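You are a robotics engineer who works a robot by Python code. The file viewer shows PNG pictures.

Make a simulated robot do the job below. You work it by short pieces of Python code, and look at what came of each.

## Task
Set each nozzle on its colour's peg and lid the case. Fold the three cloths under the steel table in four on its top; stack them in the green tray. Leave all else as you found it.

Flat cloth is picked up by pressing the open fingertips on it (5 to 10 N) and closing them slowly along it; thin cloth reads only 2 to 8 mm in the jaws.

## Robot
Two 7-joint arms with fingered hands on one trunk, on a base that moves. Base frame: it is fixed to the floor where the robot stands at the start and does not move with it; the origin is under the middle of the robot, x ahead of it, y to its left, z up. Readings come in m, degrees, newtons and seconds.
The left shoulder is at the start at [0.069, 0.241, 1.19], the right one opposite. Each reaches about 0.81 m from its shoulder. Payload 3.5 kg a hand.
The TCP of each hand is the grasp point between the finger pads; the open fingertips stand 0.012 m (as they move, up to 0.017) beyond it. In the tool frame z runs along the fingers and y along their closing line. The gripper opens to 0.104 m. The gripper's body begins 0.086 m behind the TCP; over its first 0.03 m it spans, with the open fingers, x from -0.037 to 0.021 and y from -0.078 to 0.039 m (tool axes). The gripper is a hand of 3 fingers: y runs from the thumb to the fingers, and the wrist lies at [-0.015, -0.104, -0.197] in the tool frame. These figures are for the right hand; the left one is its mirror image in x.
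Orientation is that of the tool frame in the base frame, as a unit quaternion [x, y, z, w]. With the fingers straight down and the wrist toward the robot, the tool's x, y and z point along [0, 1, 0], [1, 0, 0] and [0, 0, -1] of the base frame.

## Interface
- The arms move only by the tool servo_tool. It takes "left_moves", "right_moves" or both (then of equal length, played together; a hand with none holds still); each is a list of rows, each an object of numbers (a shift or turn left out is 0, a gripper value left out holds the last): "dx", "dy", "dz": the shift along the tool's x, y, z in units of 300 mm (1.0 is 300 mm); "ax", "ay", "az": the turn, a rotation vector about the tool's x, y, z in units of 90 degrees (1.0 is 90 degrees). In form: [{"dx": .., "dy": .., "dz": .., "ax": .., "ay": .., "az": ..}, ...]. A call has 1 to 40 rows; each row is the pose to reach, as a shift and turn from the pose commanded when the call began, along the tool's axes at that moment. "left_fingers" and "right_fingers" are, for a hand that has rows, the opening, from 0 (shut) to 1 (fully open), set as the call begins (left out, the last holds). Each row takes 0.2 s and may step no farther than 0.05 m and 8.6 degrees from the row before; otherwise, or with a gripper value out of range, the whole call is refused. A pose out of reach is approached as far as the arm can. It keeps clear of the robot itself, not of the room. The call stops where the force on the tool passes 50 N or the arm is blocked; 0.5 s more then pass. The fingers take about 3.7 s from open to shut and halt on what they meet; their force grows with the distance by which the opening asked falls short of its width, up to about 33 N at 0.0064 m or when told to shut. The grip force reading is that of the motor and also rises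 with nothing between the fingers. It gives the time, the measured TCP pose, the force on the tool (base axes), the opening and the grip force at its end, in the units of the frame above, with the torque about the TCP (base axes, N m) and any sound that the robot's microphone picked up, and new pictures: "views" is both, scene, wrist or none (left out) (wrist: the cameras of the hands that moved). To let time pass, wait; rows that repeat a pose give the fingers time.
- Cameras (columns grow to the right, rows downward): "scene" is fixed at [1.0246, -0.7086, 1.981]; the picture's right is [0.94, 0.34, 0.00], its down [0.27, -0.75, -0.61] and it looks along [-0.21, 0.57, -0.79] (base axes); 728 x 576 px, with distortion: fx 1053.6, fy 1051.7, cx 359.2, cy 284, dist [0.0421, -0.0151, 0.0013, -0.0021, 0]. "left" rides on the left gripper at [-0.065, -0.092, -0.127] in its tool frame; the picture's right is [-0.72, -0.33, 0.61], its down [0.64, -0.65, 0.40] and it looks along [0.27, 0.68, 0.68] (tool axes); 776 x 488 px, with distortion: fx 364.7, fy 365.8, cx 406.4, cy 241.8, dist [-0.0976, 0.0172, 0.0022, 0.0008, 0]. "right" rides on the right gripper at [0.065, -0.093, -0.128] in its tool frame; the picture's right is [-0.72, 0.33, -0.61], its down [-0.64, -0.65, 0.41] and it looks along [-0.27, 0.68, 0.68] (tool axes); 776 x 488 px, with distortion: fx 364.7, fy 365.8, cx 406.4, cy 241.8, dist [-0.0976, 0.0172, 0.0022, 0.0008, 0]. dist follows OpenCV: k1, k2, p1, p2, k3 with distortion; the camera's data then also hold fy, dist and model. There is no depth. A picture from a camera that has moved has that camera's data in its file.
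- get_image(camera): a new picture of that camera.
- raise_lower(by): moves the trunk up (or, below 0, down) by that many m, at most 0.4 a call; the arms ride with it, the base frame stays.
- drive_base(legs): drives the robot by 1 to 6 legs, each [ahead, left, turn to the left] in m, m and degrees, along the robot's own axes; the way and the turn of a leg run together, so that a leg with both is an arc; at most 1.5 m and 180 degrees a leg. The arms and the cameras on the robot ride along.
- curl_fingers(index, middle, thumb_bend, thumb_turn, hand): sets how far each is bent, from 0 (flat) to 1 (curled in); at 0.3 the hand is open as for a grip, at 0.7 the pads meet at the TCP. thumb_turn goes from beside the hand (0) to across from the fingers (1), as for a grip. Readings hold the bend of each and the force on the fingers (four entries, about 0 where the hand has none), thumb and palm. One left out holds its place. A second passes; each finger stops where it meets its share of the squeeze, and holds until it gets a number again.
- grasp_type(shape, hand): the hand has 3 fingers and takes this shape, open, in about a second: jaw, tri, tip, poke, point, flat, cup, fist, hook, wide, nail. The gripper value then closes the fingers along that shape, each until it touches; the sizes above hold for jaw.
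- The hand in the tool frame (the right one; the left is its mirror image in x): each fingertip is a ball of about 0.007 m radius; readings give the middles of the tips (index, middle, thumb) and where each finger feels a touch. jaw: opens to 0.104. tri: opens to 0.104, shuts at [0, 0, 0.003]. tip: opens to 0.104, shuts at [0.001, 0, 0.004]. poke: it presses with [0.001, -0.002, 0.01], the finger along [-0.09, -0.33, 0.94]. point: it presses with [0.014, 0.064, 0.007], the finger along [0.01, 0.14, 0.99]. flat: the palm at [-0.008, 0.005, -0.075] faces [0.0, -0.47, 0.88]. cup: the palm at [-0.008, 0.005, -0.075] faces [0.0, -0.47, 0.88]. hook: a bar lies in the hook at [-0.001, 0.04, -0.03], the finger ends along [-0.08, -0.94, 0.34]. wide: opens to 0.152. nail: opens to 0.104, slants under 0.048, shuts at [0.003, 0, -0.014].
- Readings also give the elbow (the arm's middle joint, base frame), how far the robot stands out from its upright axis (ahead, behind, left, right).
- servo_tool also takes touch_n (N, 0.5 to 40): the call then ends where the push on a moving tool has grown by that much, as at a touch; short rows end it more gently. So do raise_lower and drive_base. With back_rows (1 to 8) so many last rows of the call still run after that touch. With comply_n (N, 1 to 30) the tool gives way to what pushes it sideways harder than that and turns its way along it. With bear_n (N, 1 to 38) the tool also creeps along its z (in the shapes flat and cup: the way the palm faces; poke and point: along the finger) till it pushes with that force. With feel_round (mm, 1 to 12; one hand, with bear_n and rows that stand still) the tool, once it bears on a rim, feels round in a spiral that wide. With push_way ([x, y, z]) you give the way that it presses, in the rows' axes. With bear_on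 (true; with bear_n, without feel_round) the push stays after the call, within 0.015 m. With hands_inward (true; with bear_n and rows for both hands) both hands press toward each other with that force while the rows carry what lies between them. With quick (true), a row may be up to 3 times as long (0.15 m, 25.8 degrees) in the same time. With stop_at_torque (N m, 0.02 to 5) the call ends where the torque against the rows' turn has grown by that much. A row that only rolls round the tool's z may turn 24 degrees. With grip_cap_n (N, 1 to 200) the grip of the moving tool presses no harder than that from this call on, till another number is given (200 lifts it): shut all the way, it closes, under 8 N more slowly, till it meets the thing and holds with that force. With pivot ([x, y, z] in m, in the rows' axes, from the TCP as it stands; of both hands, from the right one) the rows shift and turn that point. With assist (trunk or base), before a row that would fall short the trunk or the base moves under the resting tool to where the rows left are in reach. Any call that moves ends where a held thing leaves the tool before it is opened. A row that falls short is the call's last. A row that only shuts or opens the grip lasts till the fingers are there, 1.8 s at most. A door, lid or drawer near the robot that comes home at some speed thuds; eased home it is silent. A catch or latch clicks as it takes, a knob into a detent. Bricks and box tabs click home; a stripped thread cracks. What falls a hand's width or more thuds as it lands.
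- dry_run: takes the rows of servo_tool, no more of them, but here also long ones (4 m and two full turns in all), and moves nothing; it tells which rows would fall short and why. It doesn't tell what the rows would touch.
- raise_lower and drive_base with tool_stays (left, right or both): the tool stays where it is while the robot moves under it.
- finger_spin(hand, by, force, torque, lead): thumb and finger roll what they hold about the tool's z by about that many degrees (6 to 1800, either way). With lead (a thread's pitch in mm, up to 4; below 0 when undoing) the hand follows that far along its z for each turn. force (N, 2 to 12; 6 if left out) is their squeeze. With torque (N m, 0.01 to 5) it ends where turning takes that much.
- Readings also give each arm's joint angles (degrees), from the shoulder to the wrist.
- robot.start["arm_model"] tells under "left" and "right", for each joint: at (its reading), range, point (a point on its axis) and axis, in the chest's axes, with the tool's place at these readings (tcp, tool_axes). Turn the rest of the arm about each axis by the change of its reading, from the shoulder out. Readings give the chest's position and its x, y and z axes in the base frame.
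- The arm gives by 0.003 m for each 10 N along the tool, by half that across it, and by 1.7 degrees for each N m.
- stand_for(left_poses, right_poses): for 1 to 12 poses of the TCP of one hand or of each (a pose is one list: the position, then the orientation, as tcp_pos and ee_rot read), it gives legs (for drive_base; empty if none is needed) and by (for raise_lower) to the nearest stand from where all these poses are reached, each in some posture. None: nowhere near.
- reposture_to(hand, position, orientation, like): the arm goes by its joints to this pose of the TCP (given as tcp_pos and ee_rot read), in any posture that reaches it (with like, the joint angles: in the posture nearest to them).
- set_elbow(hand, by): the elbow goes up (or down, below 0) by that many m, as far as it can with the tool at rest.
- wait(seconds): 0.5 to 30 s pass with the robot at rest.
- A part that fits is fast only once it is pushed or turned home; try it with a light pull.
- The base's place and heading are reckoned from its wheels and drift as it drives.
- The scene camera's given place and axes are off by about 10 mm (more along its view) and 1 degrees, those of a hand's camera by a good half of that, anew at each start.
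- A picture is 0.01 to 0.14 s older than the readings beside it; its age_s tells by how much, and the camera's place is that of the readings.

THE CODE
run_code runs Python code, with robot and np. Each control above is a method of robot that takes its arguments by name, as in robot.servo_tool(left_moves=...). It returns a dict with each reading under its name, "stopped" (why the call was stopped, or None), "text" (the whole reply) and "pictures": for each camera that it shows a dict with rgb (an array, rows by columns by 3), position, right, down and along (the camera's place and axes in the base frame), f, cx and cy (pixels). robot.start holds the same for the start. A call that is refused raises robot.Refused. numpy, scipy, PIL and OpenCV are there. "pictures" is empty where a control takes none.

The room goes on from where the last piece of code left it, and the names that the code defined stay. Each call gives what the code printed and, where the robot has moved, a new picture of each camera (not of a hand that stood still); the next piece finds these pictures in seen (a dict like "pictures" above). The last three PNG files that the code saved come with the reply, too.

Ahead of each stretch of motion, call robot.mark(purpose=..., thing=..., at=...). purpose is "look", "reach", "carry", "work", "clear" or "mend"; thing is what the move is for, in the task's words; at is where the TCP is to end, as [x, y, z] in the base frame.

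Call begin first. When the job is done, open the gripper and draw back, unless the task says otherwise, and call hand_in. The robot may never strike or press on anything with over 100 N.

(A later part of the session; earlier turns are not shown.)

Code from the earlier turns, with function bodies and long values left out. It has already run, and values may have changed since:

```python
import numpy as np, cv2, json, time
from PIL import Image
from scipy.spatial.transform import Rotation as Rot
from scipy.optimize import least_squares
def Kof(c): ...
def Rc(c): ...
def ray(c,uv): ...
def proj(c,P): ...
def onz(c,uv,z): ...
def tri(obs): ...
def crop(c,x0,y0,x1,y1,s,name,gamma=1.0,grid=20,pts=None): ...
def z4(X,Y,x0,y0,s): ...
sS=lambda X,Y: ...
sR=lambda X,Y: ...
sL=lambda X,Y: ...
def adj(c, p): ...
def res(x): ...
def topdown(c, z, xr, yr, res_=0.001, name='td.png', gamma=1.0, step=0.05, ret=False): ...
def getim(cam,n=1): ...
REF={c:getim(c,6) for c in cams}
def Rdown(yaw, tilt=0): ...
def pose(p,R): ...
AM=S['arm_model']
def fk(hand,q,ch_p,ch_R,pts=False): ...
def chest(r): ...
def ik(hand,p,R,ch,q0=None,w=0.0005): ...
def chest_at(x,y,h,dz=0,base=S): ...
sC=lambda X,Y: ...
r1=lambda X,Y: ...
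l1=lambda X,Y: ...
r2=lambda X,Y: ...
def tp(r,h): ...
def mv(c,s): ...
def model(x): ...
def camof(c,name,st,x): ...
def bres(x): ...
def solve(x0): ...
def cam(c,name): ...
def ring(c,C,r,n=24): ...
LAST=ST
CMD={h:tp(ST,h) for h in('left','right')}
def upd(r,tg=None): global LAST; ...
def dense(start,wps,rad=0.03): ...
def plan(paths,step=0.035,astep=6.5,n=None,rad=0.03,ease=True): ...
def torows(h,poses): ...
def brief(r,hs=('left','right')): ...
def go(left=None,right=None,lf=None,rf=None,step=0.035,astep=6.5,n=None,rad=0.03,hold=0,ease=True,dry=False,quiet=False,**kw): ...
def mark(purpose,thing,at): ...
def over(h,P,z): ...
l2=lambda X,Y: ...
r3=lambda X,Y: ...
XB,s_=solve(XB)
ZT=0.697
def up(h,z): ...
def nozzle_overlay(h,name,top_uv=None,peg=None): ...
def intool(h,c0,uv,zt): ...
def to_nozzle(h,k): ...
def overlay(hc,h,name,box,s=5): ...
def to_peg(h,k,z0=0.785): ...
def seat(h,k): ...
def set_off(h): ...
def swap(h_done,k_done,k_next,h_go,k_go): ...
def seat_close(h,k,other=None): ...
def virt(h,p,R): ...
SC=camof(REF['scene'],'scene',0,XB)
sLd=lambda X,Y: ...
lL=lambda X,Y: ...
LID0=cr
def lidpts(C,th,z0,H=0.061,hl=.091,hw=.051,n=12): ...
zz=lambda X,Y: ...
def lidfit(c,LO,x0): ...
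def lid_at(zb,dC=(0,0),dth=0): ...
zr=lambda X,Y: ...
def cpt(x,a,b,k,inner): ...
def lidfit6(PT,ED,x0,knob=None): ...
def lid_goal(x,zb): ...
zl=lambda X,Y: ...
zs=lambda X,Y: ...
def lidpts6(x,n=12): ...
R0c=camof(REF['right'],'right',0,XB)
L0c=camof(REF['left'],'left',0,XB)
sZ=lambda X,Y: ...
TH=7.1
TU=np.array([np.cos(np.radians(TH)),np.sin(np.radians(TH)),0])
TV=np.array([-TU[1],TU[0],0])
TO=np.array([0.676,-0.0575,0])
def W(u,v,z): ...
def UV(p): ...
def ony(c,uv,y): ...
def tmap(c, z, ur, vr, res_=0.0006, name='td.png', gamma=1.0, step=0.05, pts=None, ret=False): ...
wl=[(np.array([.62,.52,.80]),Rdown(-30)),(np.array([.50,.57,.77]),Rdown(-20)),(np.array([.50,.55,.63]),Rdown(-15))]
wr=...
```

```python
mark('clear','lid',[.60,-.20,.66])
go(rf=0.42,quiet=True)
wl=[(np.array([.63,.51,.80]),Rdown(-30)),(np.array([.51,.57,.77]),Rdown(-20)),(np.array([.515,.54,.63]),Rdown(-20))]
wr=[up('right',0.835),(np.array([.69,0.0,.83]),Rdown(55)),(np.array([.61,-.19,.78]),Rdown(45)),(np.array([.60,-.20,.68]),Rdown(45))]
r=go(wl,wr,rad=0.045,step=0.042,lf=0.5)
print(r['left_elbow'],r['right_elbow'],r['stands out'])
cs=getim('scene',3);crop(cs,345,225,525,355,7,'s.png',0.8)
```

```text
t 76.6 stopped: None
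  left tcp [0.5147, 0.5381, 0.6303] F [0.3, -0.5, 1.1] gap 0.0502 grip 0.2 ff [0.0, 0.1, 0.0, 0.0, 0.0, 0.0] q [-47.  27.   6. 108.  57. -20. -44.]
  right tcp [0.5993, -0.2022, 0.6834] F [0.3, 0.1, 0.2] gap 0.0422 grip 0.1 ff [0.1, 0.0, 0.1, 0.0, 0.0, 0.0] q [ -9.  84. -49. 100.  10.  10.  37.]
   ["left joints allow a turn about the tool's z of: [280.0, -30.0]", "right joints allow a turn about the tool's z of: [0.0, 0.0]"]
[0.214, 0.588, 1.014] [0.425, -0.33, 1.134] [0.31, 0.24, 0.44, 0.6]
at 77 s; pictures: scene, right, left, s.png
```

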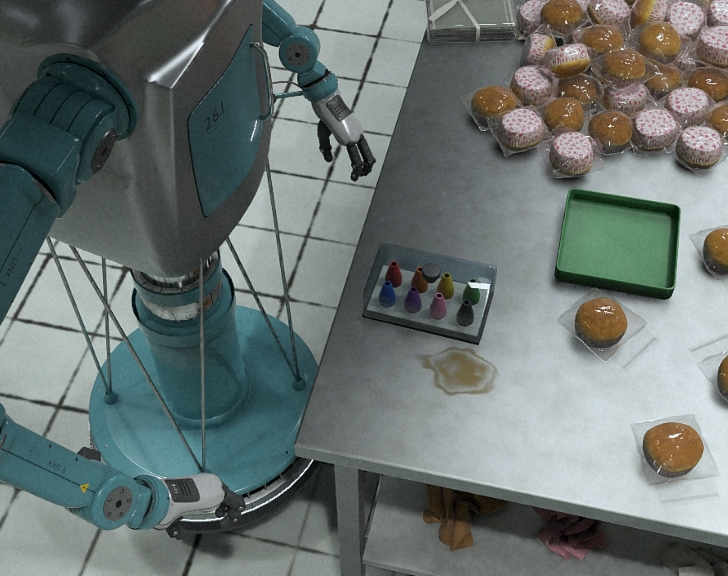

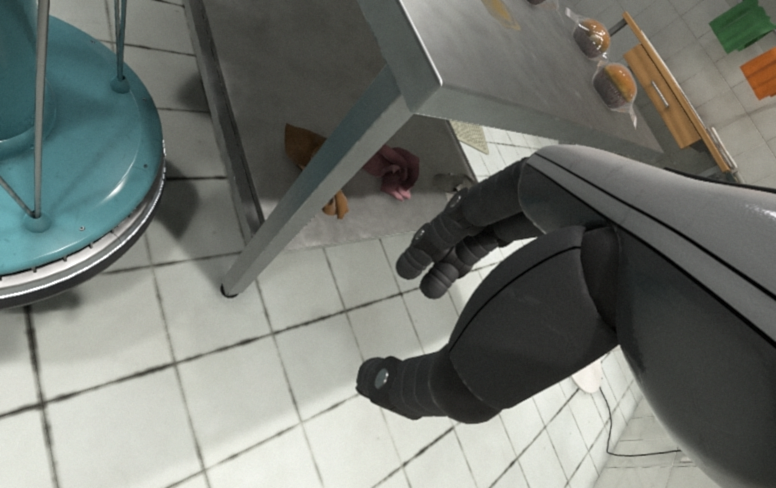

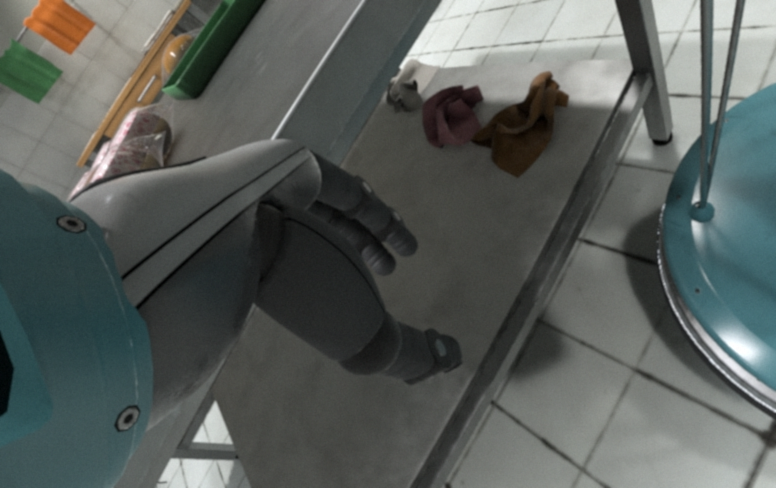

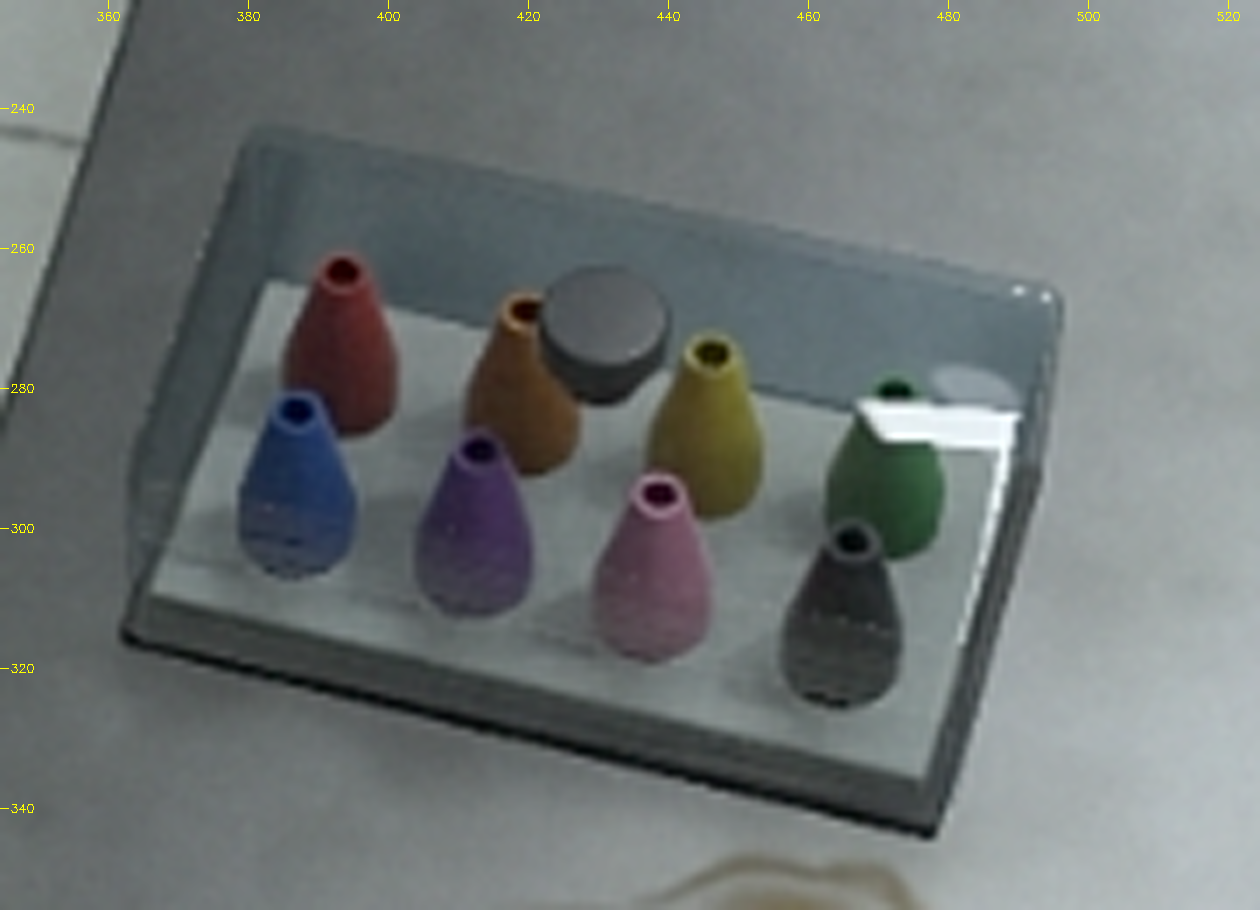

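```python
A1={h:getim(h,4) for h in('left','right')}
crop(A1['left'],250,0,620,230,4,'l.png',0.6)
crop(A1['right'],240,0,560,260,4.5,'r.png',0.6)
```

```text
at 77 s; pictures: l.png, r.png
```

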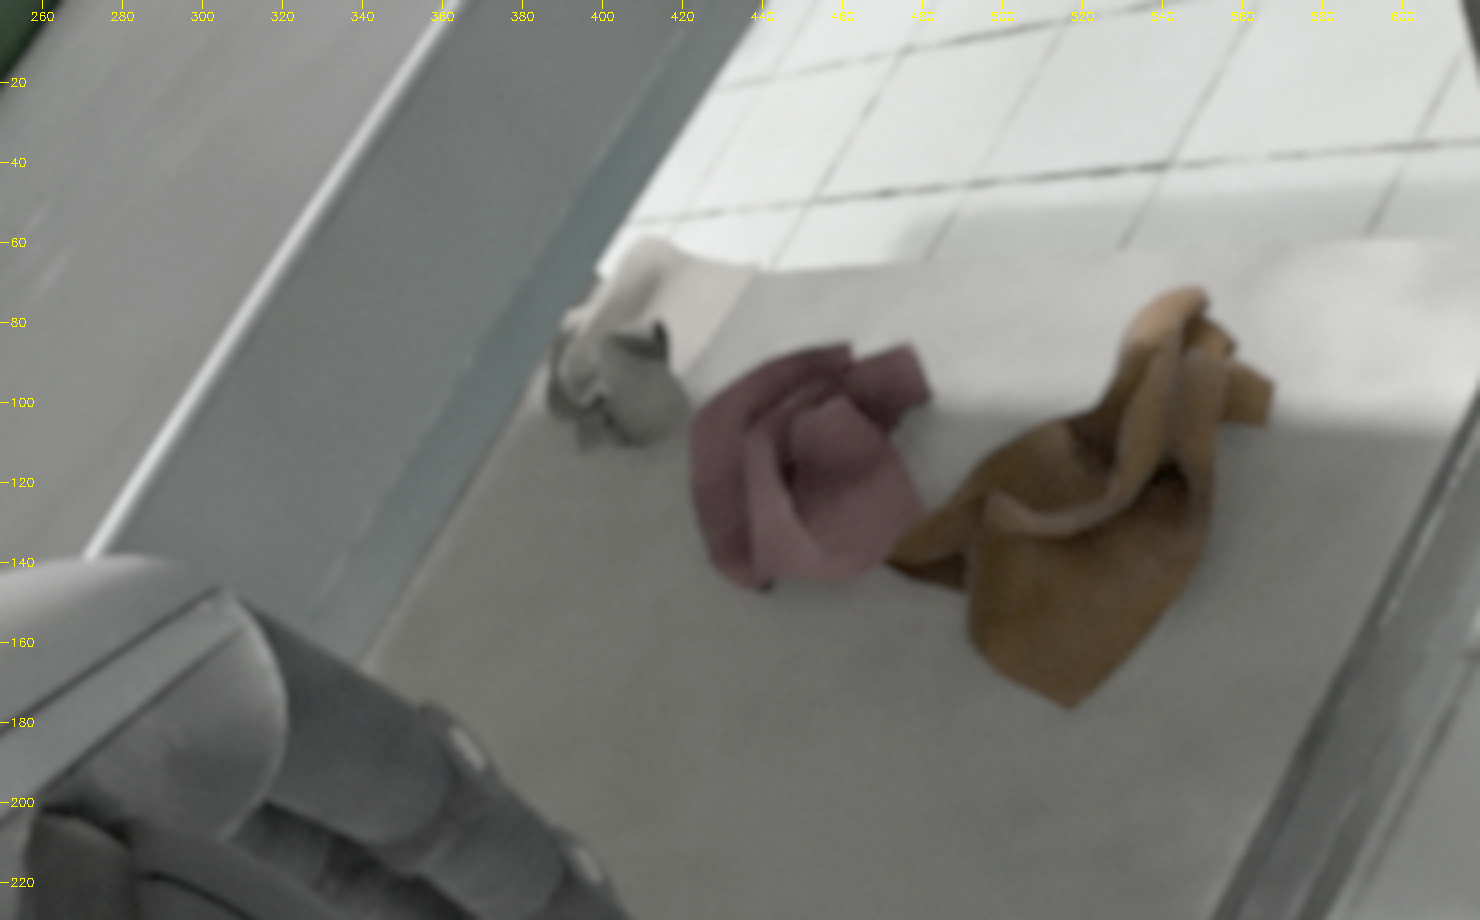

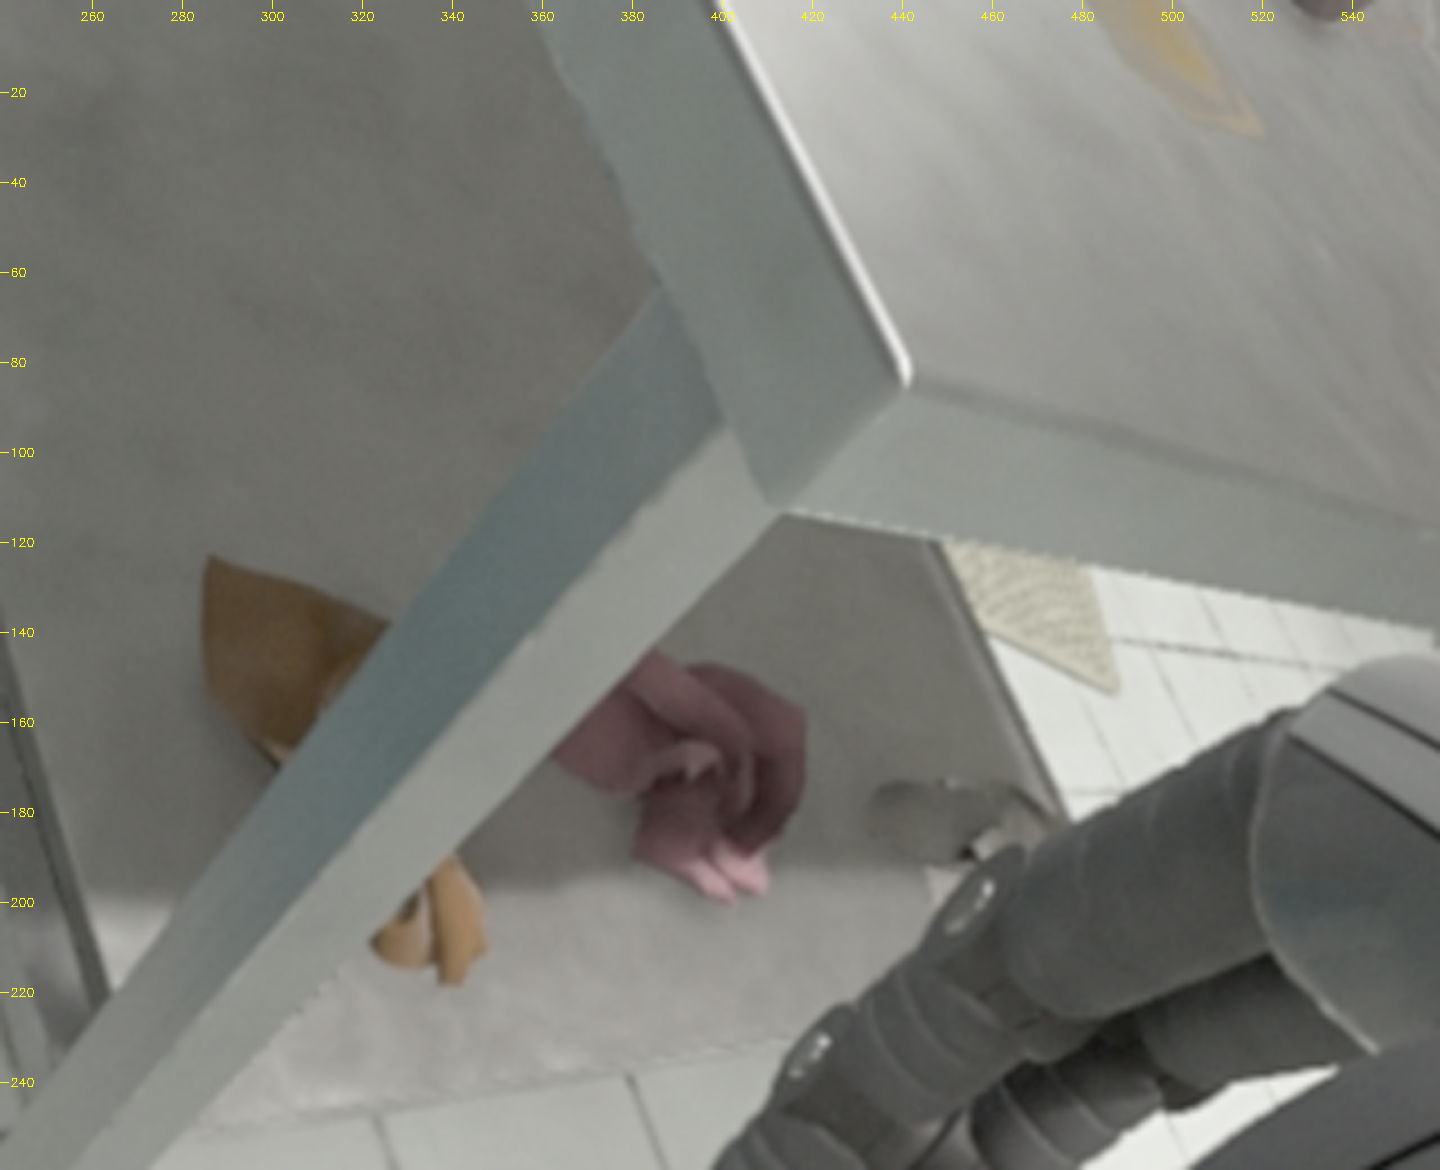

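```python
aL,aR=cam(A1['left'],'left'),cam(A1['right'],'right')
tip,e=tri([(aL,z4(1072,711,250,0,4)),(aR,z4(209,553,240,0,4.5)),(L0c,sL(858,831)),(R0c,sR(95,595))]);print(tip,e)
def onu(c,uv,u): o,d=ray(c,uv); return o+d*(u-(o-TO)@TU)/(d@TU)
print('edge',UV(onu(aL,z4(450,10,250,0,4),0)),UV(onu(aL,z4(690,10,250,0,4),0)),[UV(onu(aL,z4(755,10,250,0,4),u)) for u in(.02,.035,.05)])
print('edges',UV(onz(aL,z4(1200,560,250,0,4),.22)),UV(onz(aL,z4(968,635,250,0,4),.23)),UV(onz(aR,z4(207,690,240,0,4.5),.22)),UV(onz(aR,z4(388,622,240,0,4.5),.23)),UV(tip))
mark('reach','orange cloth',[.515,.54,.345])
r=robot.raise_lower(by=-0.285);upd(r);print(r['text'])
```

```text
[0.8182 0.3048 0.2253] [0.0014, 0.0008, 0.0024, 0.0011]
edge [0.     0.4794 0.6984] [-0.      0.4446  0.6661] [array([0.02  , 0.4169, 0.6454]), array([0.035 , 0.4044, 0.6374]), array([0.05  , 0.3919, 0.6294])]
edges [0.1658 0.2509 0.22  ] [0.2612 0.3161 0.23  ] [0.1652 0.268  0.22  ] [0.2716 0.3054 0.23  ] [0.1859 0.342  0.2253]
t: 80.5
left_tcp_pos: [0.5146, 0.5389, 0.3455]
left_ee_rot: [0.82, 0.573, -0.002, 0.0]
left_contact_force: [0.3, -0.4, 0.9]
left_ft_torque: [0.09, 0.1, 0.0]
left_finger_gap: 0.0502
left_grasp_force: 0.0
left_shape: jaw
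left_bend: [0.5, 0.5, 0.51, 1.0]
left_finger forces: [0.1, 0.0, 0.1, 0.1, 0.1, 0.0]
left_fingertips: [[-0.0059, 0.0332, 0.0043], [0.0111, 0.0331, 0.0038], [-0.0005, -0.0337, 0.0031]]
left_joint angles: [-44.1, 37.7, -4.0, 105.1, 35.4, 7.3, -17.3]
left_elbow: [0.315, 0.631, 0.798]
right_tcp_pos: [0.5996, -0.2021, 0.3989]
right_ee_rot: [0.381, 0.925, -0.005, -0.004]
right_contact_force: [-0.6, 0.0, 0.4]
right_ft_torque: [-0.04, -0.06, -0.04]
right_finger_gap: 0.0422
right_grasp_force: 0.0
right_shape: jaw
right_bend: [0.53, 0.53, 0.54, 1.0]
right_finger forces: [0.0, 0.1, 0.0, 0.0, 0.0, 0.1]
right_fingertips: [[0.0057, 0.0282, 0.0041], [-0.0107, 0.0296, 0.004], [0.0002, -0.0303, 0.0026]]
right_joint angles: [-29.6, 91.0, -33.3, 106.3, 67.4, 28.3, -25.3]
right_elbow: [0.545, -0.333, 0.873]
trunk travel left (down, up): [-0.001, 0.753]
robot x, y, heading: [0.3514, 0.2071, 0.2]
stands out: [0.35, 0.24, 0.49, 0.6]
chest position: [0.5194, 0.209, 0.9083]
chest axes: [[0.8825, 0.0053, -0.4703], [-0.006, 1.0, 0.0], [0.4703, 0.0028, 0.8825]]
at 81 s; pictures: scene, right, left
```

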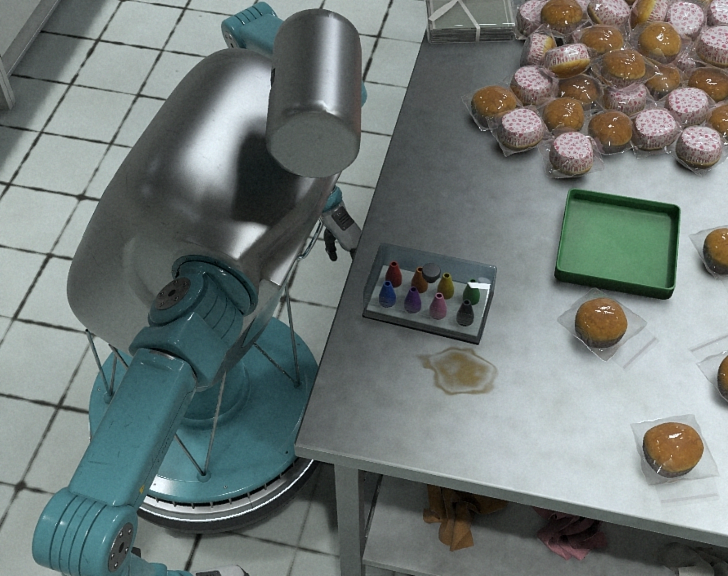

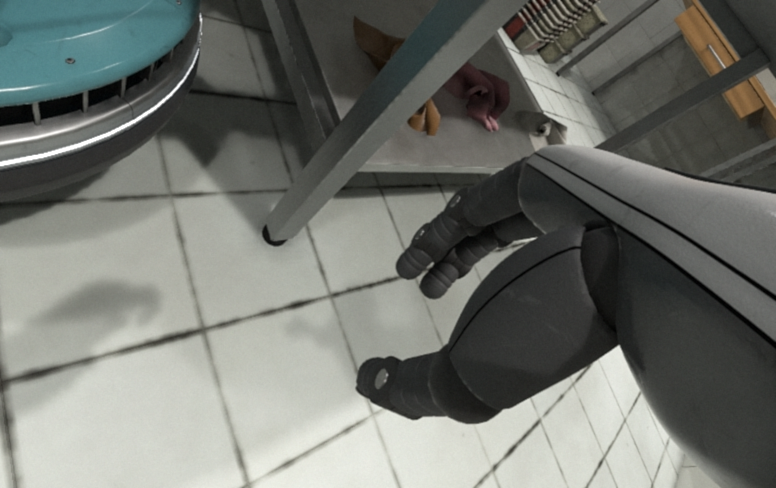

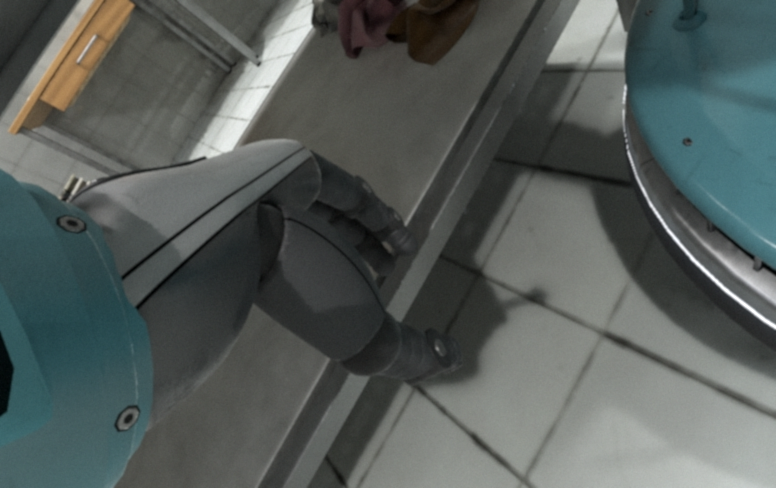

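```python
def segs(h,q,ch):
    P,R,J=fk(h,q,*ch,True); sh,el,wr=J[1],J[3],J[5]
    cx=0.065 if h=='right' else -0.065
    return [('upper',sh,el,.045),('elbow',el,el,.062),('fore',el,wr,.042),('wrist',wr,wr,.058),('hand',wr,P+R@[0,-.01,-.07],.045),('cam',P+R@[cx,-.093,-.128],P+R@[cx,-.093,-.128],.03)]
BOX=[((0,0,.665),(.8,1.8,.697)),((.03,.05,.625),(.77,1.7,.67)),((.025,.05,0),(.07,.095,.67)),((.73,.05,0),(.78,.095,.67))]
def clear(h,q,ch):
    best=(9,'')
    for n,a,b,r in segs(h,q,ch):
        pts=np.array([UV(a+(b-a)*t) for t in np.linspace(0,1,15)])
        for i,(lo,hi) in enumerate(BOX):
            d=np.linalg.norm(np.maximum(0,np.maximum(np.array(lo)-pts,pts-np.array(hi))),axis=1).min()-r
            if d<best[0]: best=(round(float(d),3),n+str(i))
    return best
def sweep(h,p,R,ch,q0):
    m=AM[h]; lo,hi=np.array(m['range']).T
    for j2 in(-15,-5,5,15,25,35):
        def f(q):
            P,RR=fk(h,q,*ch); return np.r_[(P-p)*10,Rot.from_matrix(RR@R.T).as_rotvec(),np.radians(q[1]-j2)*.1,.0005*np.radians(q-q0)]
        s=least_squares(f,np.clip(q0,lo+2,hi-2),bounds=(lo+1,hi-1),x_scale=50)
        print('  ',np.round(s.x),round(np.linalg.norm(s.fun[:3])/10,3),clear(h,s.x,ch),UV(fk(h,s.x,*ch,True)[2][3]))
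ch=chest(LAST);q0=np.array(LAST['left_joint angles'])
print(clear('left',q0,ch))
G=W(.209,.312,.228)
for dx in(0,-.05,-.1):
  for tilt in(0,12):
    print(dx,tilt); sweep('left',G,Rdown(-7,tilt),(ch[0]+[dx,0,0],ch[1]),np.array([20,0,-20,50,0,-20,20.]))
# a least-motion guess at what the arm would do
q=q0
for p,R in plan({'left':[(W(.1,.42,.31),Rdown(-10,8)),(G+[0,0,.05],Rdown(-7,8)),(G,Rdown(-7,8))]})['left']:
    q,e,a=ik('left',p,R,ch,q);print(np.round(q),clear('left',q,ch))
```

```text
(0.153, 'wrist0')
0 0
   [ 23. -15.  -5.  57. -33. -19.  20.] 0.0 (0.036, 'upper0') [-0.0826  0.4401  0.6069]
   [ 26.  -5. -25.  57. -36. -25.  44.] 0.0 (0.024, 'upper0') [-0.0667  0.4807  0.5987]
   [ 33.   5. -49.  57. -33. -33.  67.] 0.0 (-0.005, 'upper0') [-0.0297  0.5196  0.5996]
   [ 52.  12. -90.  57. -20. -43.  98.] 0.0 (-0.06, 'elbow1') [0.0466 0.5397 0.6227]
   [ 52.  12. -90.  57. -20. -43.  98.] 0.0 (-0.06, 'elbow1') [0.0468 0.5399 0.6229]
   [ 52.  12. -90.  57. -20. -43.  98.] 0.0 (-0.06, 'elbow1') [0.0468 0.5402 0.6229]
0 12
   [  21.  -15.   -3.   53. -120.   -6.  105.] 0.0 (0.045, 'upper0') [-0.0957  0.4427  0.6067]
   [ 23.  -5. -25.  53. -86. -17.  92.] 0.0 (0.035, 'upper0') [-0.0814  0.4825  0.5984]
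   [ 31.   5. -52.  53. -67. -31. 100.] 0.0 (0.006, 'upper0') [-0.0435  0.5203  0.5977]
   [ 47.  10. -90.  53. -45. -45. 117.] 0.0 (-0.047, 'elbow1') [0.0219 0.5351 0.6127]
   [ 47.  10. -90.  53. -45. -45. 117.] 0.0 (-0.047, 'elbow1') [0.0221 0.5354 0.6128]
   [ 47.  10. -90.  53. -44. -45. 117.] 0.0 (-0.048, 'elbow1') [0.0222 0.5357 0.6129]
-0.05 0
   [ 34. -15.  -3.  45. -36. -18.  24.] 0.0 (0.031, 'elbow0') [-0.0768  0.4406  0.6127]
   [ 37.  -5. -29.  45. -34. -24.  50.] 0.0 (0.021, 'elbow0') [-0.0598  0.4782  0.6073]
   [ 49.   5. -69.  45. -22. -32.  81.] 0.0 (-0.02, 'elbow1') [-0.0115  0.5127  0.6188]
   [ 56.   7. -90.  45. -15. -35.  96.] 0.0 (-0.05, 'elbow1') [0.0176 0.5155 0.6325]
   [ 56.   7. -90.  45. -15. -35.  96.] 0.0 (-0.05, 'elbow1') [0.0177 0.5159 0.6325]
   [ 56.   7. -90.  45. -15. -35.  96.] 0.0 (-0.05, 'elbow1') [0.0177 0.5162 0.6325]
-0.05 12
   [  31.  -15.   -1.   41. -126.   -7.  111.] 0.0 (0.045, 'elbow0') [-0.0916  0.4436  0.6096]
   [ 34.  -5. -30.  41. -84. -18.  98.] 0.0 (0.036, 'elbow0') [-0.0762  0.48    0.6038]
   [ 47.   5. -78.  41. -50. -35. 114.] 0.0 (-0.01, 'elbow1') [-0.021   0.5124  0.6152]
   [ 52.   5. -90.  42. -43. -38. 119.] 0.0 (-0.026, 'elbow1') [-0.0059  0.5127  0.6212]
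   [ 52.   6. -90.  42. -43. -38. 119.] 0.0 (-0.026, 'elbow1') [-0.0057  0.5131  0.6212]
   [ 52.   6. -90.  42. -43. -38. 119.] 0.0 (-0.026, 'elbow1') [-0.0056  0.5136  0.6213]
-0.1 0
   [ 54. -15.   3.  14. -74. -10.  62.] 0.0 (-0.025, 'elbow0') [-0.0334  0.439   0.6486]
   [ 61.  -7. -90.  16. -13. -19.  95.] 0.0 (-0.034, 'elbow0') [-0.0241  0.4492  0.6504]
   [ 61.  -6. -90.  18. -12. -19.  95.] 0.001 (-0.034, 'elbow0') [-0.0229  0.4544  0.6494]
   [ 61.  -5. -90.  19. -12. -20.  95.] 0.001 (-0.035, 'elbow0') [-0.0222  0.4576  0.6489]
   [ 61.  -5. -90.  20. -12. -20.  95.] 0.001 (-0.035, 'elbow0') [-0.0217  0.46    0.6485]
   [ 61.  -4. -90.  21. -12. -21.  95.] 0.001 (-0.035, 'elbow0') [-0.0213  0.462   0.6481]
-0.1 12
   [ 51. -15.  12.  11.  10.  16. -32.] 0.001 (-0.01, 'elbow0') [-0.0459  0.4442  0.64  ]
   [ 56.  -8. -89.  12. 123.  24. -43.] 0.001 (-0.01, 'elbow0') [-0.0455  0.4463  0.6395]
   [ 56.  -7. -90.  14. 126.  25. -45.] 0.001 (-0.01, 'elbow0') [-0.0441  0.4517  0.6384]
   [ 56.  -6. -90.  16. 127.  25. -47.] 0.002 (-0.011, 'elbow0') [-0.0432  0.4557  0.6377]
   [ 56.  -6. -90.  17. -52. -26. 132.] 0.002 (-0.011, 'elbow0') [-0.0424  0.4588  0.6372]
   [ 56.  -5. -90.  18. -51. -26. 131.] 0.002 (-0.012, 'elbow0') [-0.0418  0.4613  0.6368]
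[-42.  35.  -4. 106.  35.   4. -18.] (0.147, 'wrist0')
[-38.  30.  -3. 108.  33.  -1. -20.] (0.136, 'wrist0')
[-34.  24.  -3. 109.  31.  -6. -21.] (0.124, 'wrist1')
[-30.  18.  -3. 109.  28. -10. -22.] (0.113, 'wrist1')
[-25.  12.  -3. 108.  25. -13. -23.] (0.102, 'wrist1')
[-21.   7.  -3. 107.  21. -16. -24.] (0.094, 'wrist1')
[-17.   1.  -3. 105.  18. -17. -25.] (0.089, 'wrist1')
[-13.  -4.  -3. 102.  15. -18. -25.] (0.086, 'wrist1')
[ -8.  -9.  -2.  98.  11. -18. -26.] (0.085, 'wrist1')
[ -3. -14.  -1.  93.   7. -19. -27.] (0.086, 'fore1')
[  2. -19.   1.  88.   4. -18. -27.] (0.077, 'fore1')
[  8. -22.   3.  81.  -3. -16. -24.] (0.067, 'fore1')
[ 15. -22.   4.  70. -15. -12. -11.] (0.062, 'fore1')
[ 19. -22.   7.  60. -17.  -6. -10.] (0.053, 'upper0')
[ 21. -22.   9.  55. -17.  -3. -11.] (0.044, 'upper0')
at 81 s; pictures: none, as the robot has not moved
```

```python
w=[(W(.11,.39,.30),Rdown(-8,8))]
go(w,dry=True)
mark('reach','orange cloth',w[-1][0])
r=go(w,lf=0.36,step=0.03)
print(r['left_elbow'],UV(r['left_elbow']),clear('left',r['left_joint angles'],chest(r)),r['chest position'])
A2=getim('left',4)
crop(A2,330,20,700,330,4,'l.png',0.6,pts=proj(cam(A2,'left'),tip))
```

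```text
dry 11 every row is in reach
left fingertips at the last pose, as now bent (base frame): [[0.77, 0.333, 0.302], [0.772, 0.35, 0.302], [0.705, 0.348, 0.293]]
t 84.9 stopped: None
  left tcp [0.738, 0.3431, 0.3014] F [0.0, 0.2, 0.1] gap 0.0384 grip 0.2 ff [0.0, 0.0, 0.0, 0.1, 0.0, 0.0] q [ -2.  14. -29.  97. -42. -28.  54.]
   ["left joints allow a turn about the tool's z of: [110.0, -20.0]"]
[0.411, 0.507, 0.629] [-0.1932  0.5929  0.629 ] (0.091, 'wrist1') [0.5196, 0.209, 0.9079]
at 85 s; pictures: scene, left, l.png
```

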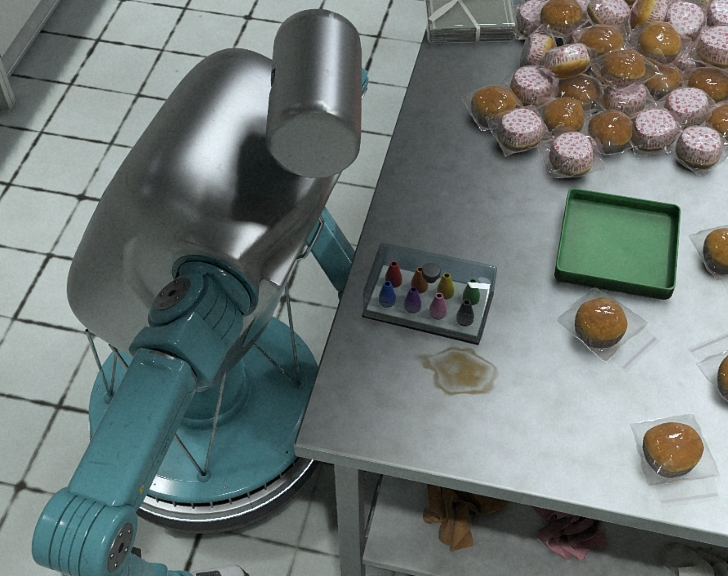

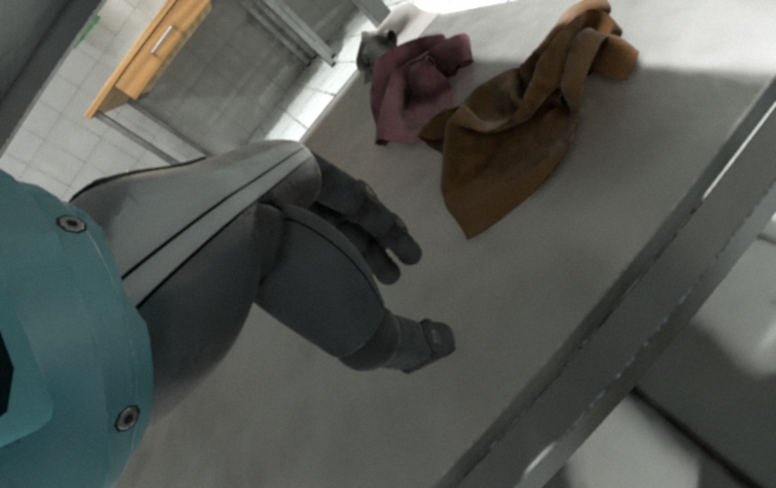

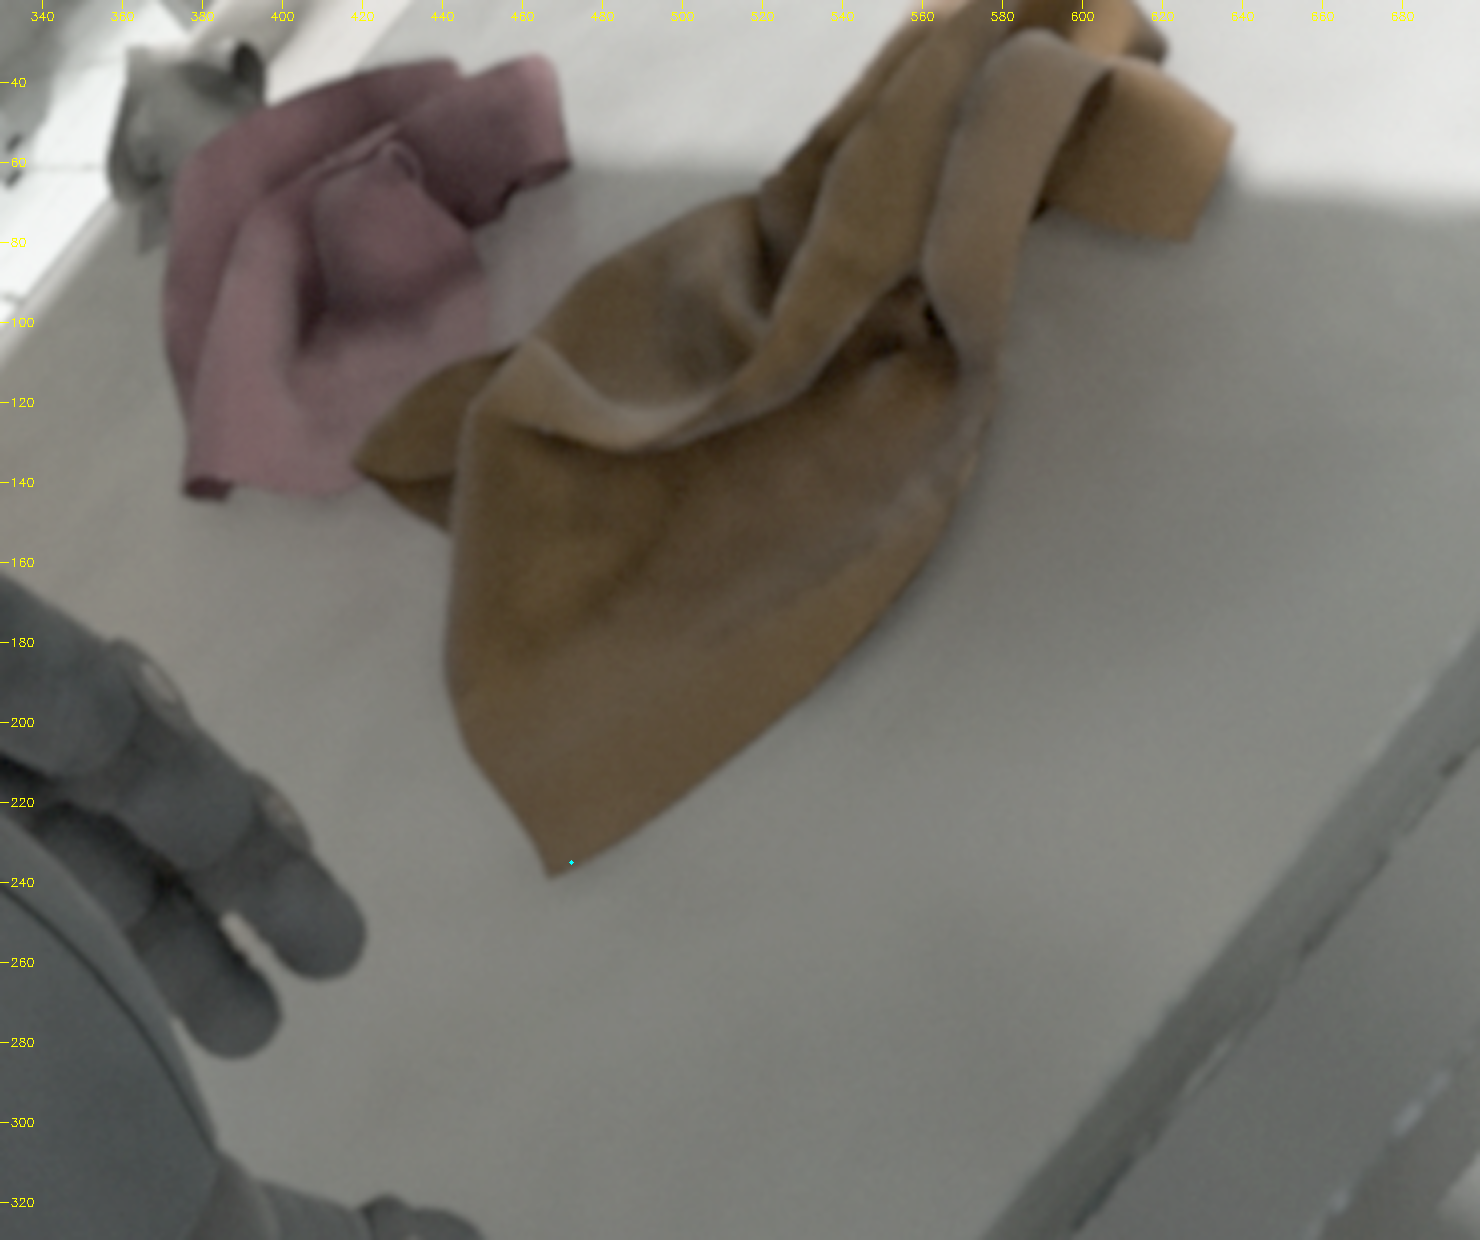

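```python
a2=cam(A2,'left');za=lambda X,Y:z4(X,Y,330,20,4)
tip,e=tri([(a2,za(549,880)),(aL,z4(1072,711,250,0,4)),(aR,z4(209,553,240,0,4.5))]);print(tip,e,UV(tip))
for z in(.215,.22,.225): print(z,[UV(onz(a2,za(*p),z))[:2] for p in[(549,880),(700,790),(850,655),(468,755),(445,680)]])
tipo=onz(a2,za(549,880),.221)
G=tipo+TU*0.024-TV*0.028; print(UV(G))
w=[(G*[1,1,0]+[-.015,.006,.265],Rdown(-7,7))]
mark('reach','orange cloth',G)
r=go(w,step=0.02)
print(r['left_elbow'],UV(r['left_elbow']),clear('left',r['left_joint angles'],chest(r)),r['chest position'])
A3=getim('left',4)
crop(A3,330,150,620,420,4,'l.png',0.6,pts=proj(cam(A3,'left'),[tipo,G]))
```

```text
[0.8192 0.3078 0.2245] [0.0026, 0.0018, 0.0011] [0.1872 0.3448 0.2245]
0.215 [array([0.1983, 0.3464]), array([0.1815, 0.3148]), array([0.1736, 0.2775]), array([0.246, 0.334]), array([0.2724, 0.3216])]
0.22 [array([0.1929, 0.3469]), array([0.1766, 0.316 ]), array([0.1688, 0.2796]), array([0.2395, 0.3347]), array([0.2652, 0.3226])]
0.225 [array([0.1876, 0.3473]), array([0.1717, 0.3171]), array([0.1641, 0.2816]), array([0.233 , 0.3354]), array([0.2581, 0.3236])]
[0.2159 0.3189 0.221 ]
t 86.8 stopped: None
  left tcp [0.8372, 0.2921, 0.2663] F [0.1, -0.4, 0.3] gap 0.0384 grip 0.0 ff [0.0, 0.0, 0.0, 0.0, 0.0, 0.1] q [ 18.   2. -29.  74. -41. -27.  52.]
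   ["left joints allow a turn about the tool's z of: [150.0, -10.0]"]
[0.507, 0.445, 0.597] [-0.1056  0.5195  0.597 ] (0.05, 'upper0') [0.5197, 0.209, 0.9079]
at 87 s; pictures: scene, left, l.png
```

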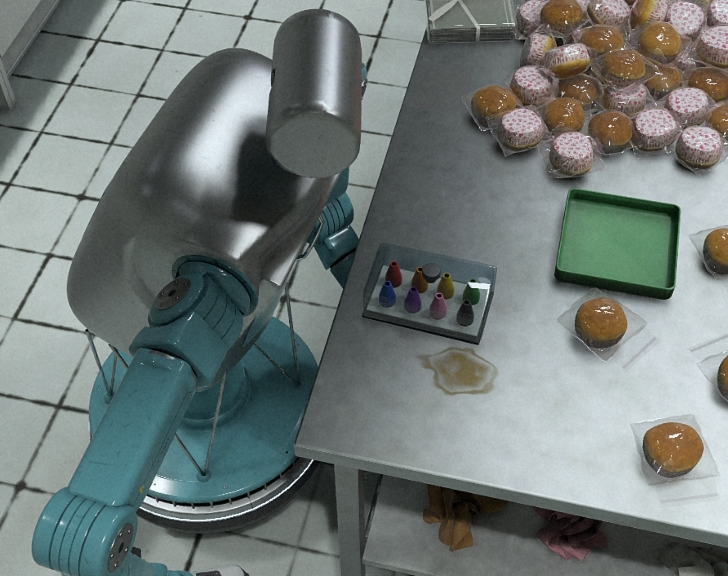

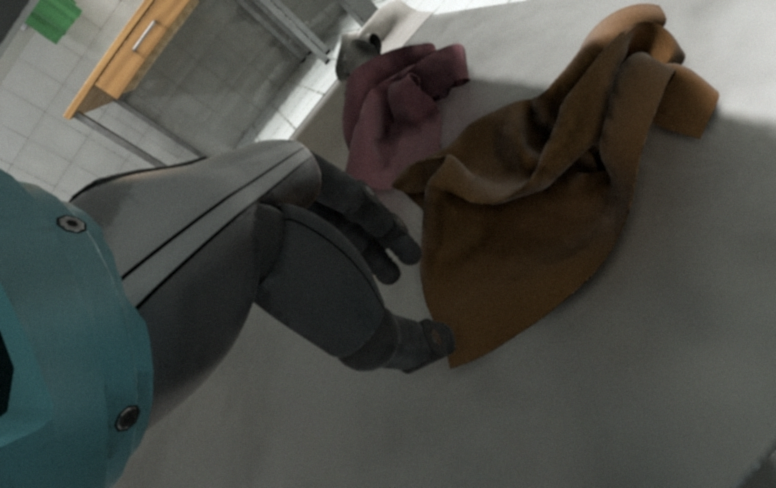

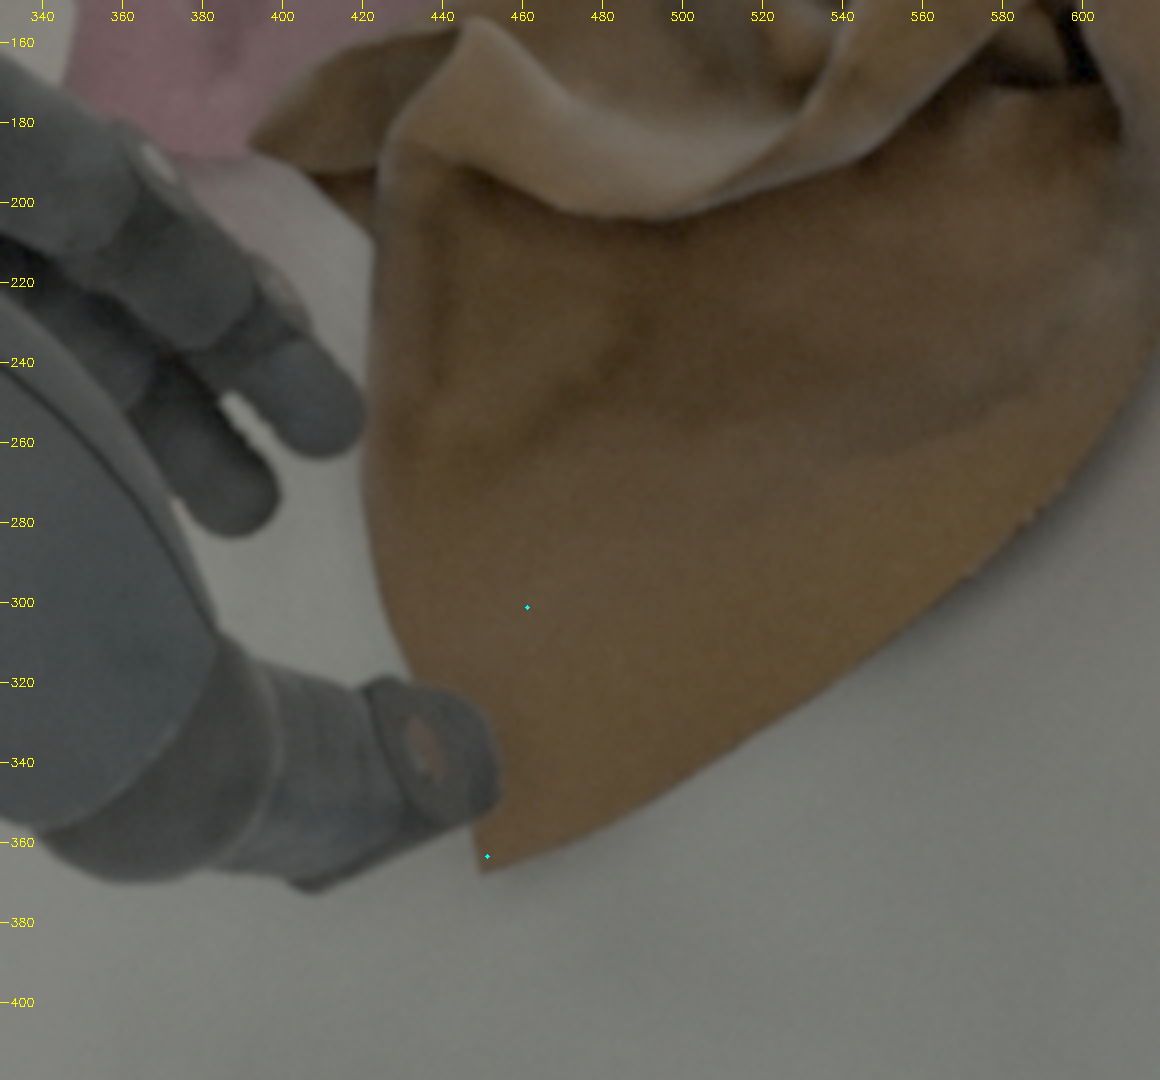

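```python
a3=cam(A3,'left');zb=lambda X,Y:z4(X,Y,330,150,4)
print(tri([(a2,za(549,880)),(a3,zb(480,876))]))
print([UV(onz(a3,zb(*p),.22))[:2] for p in[(480,876),(650,803),(850,668),(410,670),(365,520)]])
G=W(.211,.316,.222); RG=Rdown(-7,1.5)
mark('reach','orange cloth',G+[0,0,.008])
r=go([(G+[0,0,.022],RG),(G,RG)],step=0.008,rad=0.008,touch_n=4)
print(UV(r['left_elbow']),clear('left',r['left_joint angles'],chest(r)))
```

```text
(array([0.8179, 0.3104, 0.2266]), [0.0003, 0.0003])
[array([0.1913, 0.3497]), array([0.1791, 0.3253]), array([0.1704, 0.2953]), array([0.2262, 0.3391]), array([0.2567, 0.3286])]
t 89.0 stopped: stopped in row 6 (left hand): the force on the tool changed by as much as was asked; the commanded pose now lies on the row's line, as far along as the tool got
  left tcp [0.8474, 0.282, 0.2378] F [0.1, -0.2, 2.0] gap 0.0384 grip 0.0 ff [0.0, 0.1, 0.1, 0.0, 0.0, 0.0] q [ 25.  -1. -30.  62. -36. -27.  50.]
   ["left joints allow a turn about the tool's z of: [50.0, -10.0]", "stopped in row 6 (left hand): the force on the tool changed by as much as was asked; the commanded pose now lies on the row's line, as far along as the tool got"]
[-0.0689  0.4988  0.596 ] (0.026, 'upper0')
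at 89 s; pictures: scene, left
```

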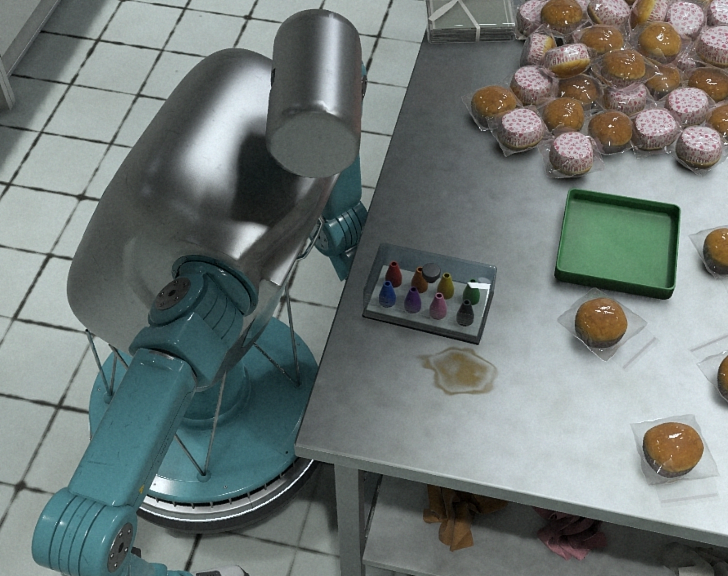

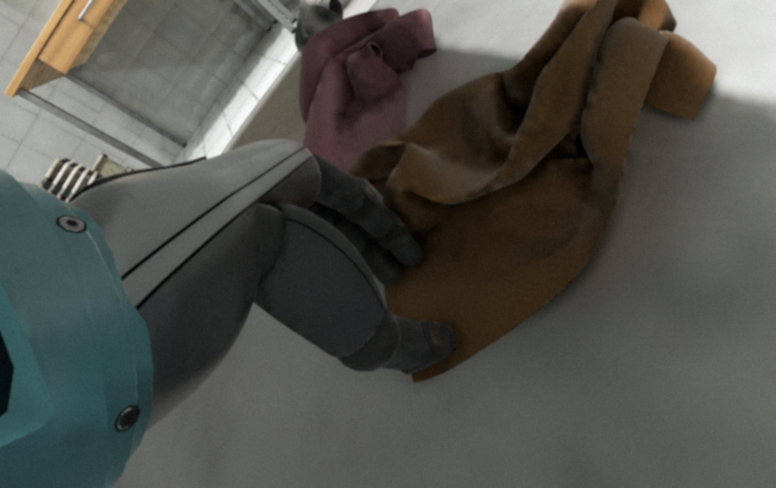

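```python
def still(h,n): return {h+'_moves':[{'dx':0.0} for _ in range(n)]}
def pinch(hs,N=7,cap=20,pre=3,n=8):
    a={}
    for h in hs: a.update(still(h,pre))
    r=robot.servo_tool(**a,bear_n=N);
    for h in hs: CMD[h]=tp(r,h)
    upd(r);brief(r,hs)
    a={}
    for h in hs: a.update(still(h,n)); a[h+'_fingers']=0
    r=robot.servo_tool(**a,bear_n=N,grip_cap_n=cap)
    for h in hs: CMD[h]=tp(r,h)
    upd(r);brief(r,hs)
    for h in hs: print(r[h+'_fingertips'])
    return r
mark('work','orange cloth',CMD['left'][0])
r=pinch(('left',))
```

```text
t 90.2 stopped: None
  left tcp [0.8479, 0.2814, 0.2377] F [-0.8, 0.1, 4.9] gap 0.0384 grip 0.0 ff [0.0, 0.0, 0.0, 0.0, 1.4, 0.0] q [ 26.  -1. -30.  61. -36. -28.  49.]
   ['left_mean force: [-0.64, 0.48, 7.35]', 'left_touch: [-, -, [-0.0028, -0.0301, 0.0115]]', 'right_mean force: [-0.23, -0.27, 0.43]', "left joints allow a turn about the tool's z of: [50.0, -10.0]"]
t 94.0 stopped: None
  left tcp [0.8487, 0.2819, 0.2368] F [-0.4, 0.2, 8.2] gap 0.0 grip 20.2 ff [0.1, 0.1, 0.1, 0.0, 0.0, 0.0] q [ 26.  -2. -30.  61. -37. -26.  50.]
   ['left_mean force: [-0.18, -0.25, 5.61]', 'right_mean force: [-0.25, -0.29, 0.42]', "left joints allow a turn about the tool's z of: [50.0, -10.0]"]
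[[-0.007, 0.0024, 0.0046], [0.0098, -0.0014, 0.0031], [0.0003, -0.0031, 0.0025]]
at 94 s; pictures: scene, left
```

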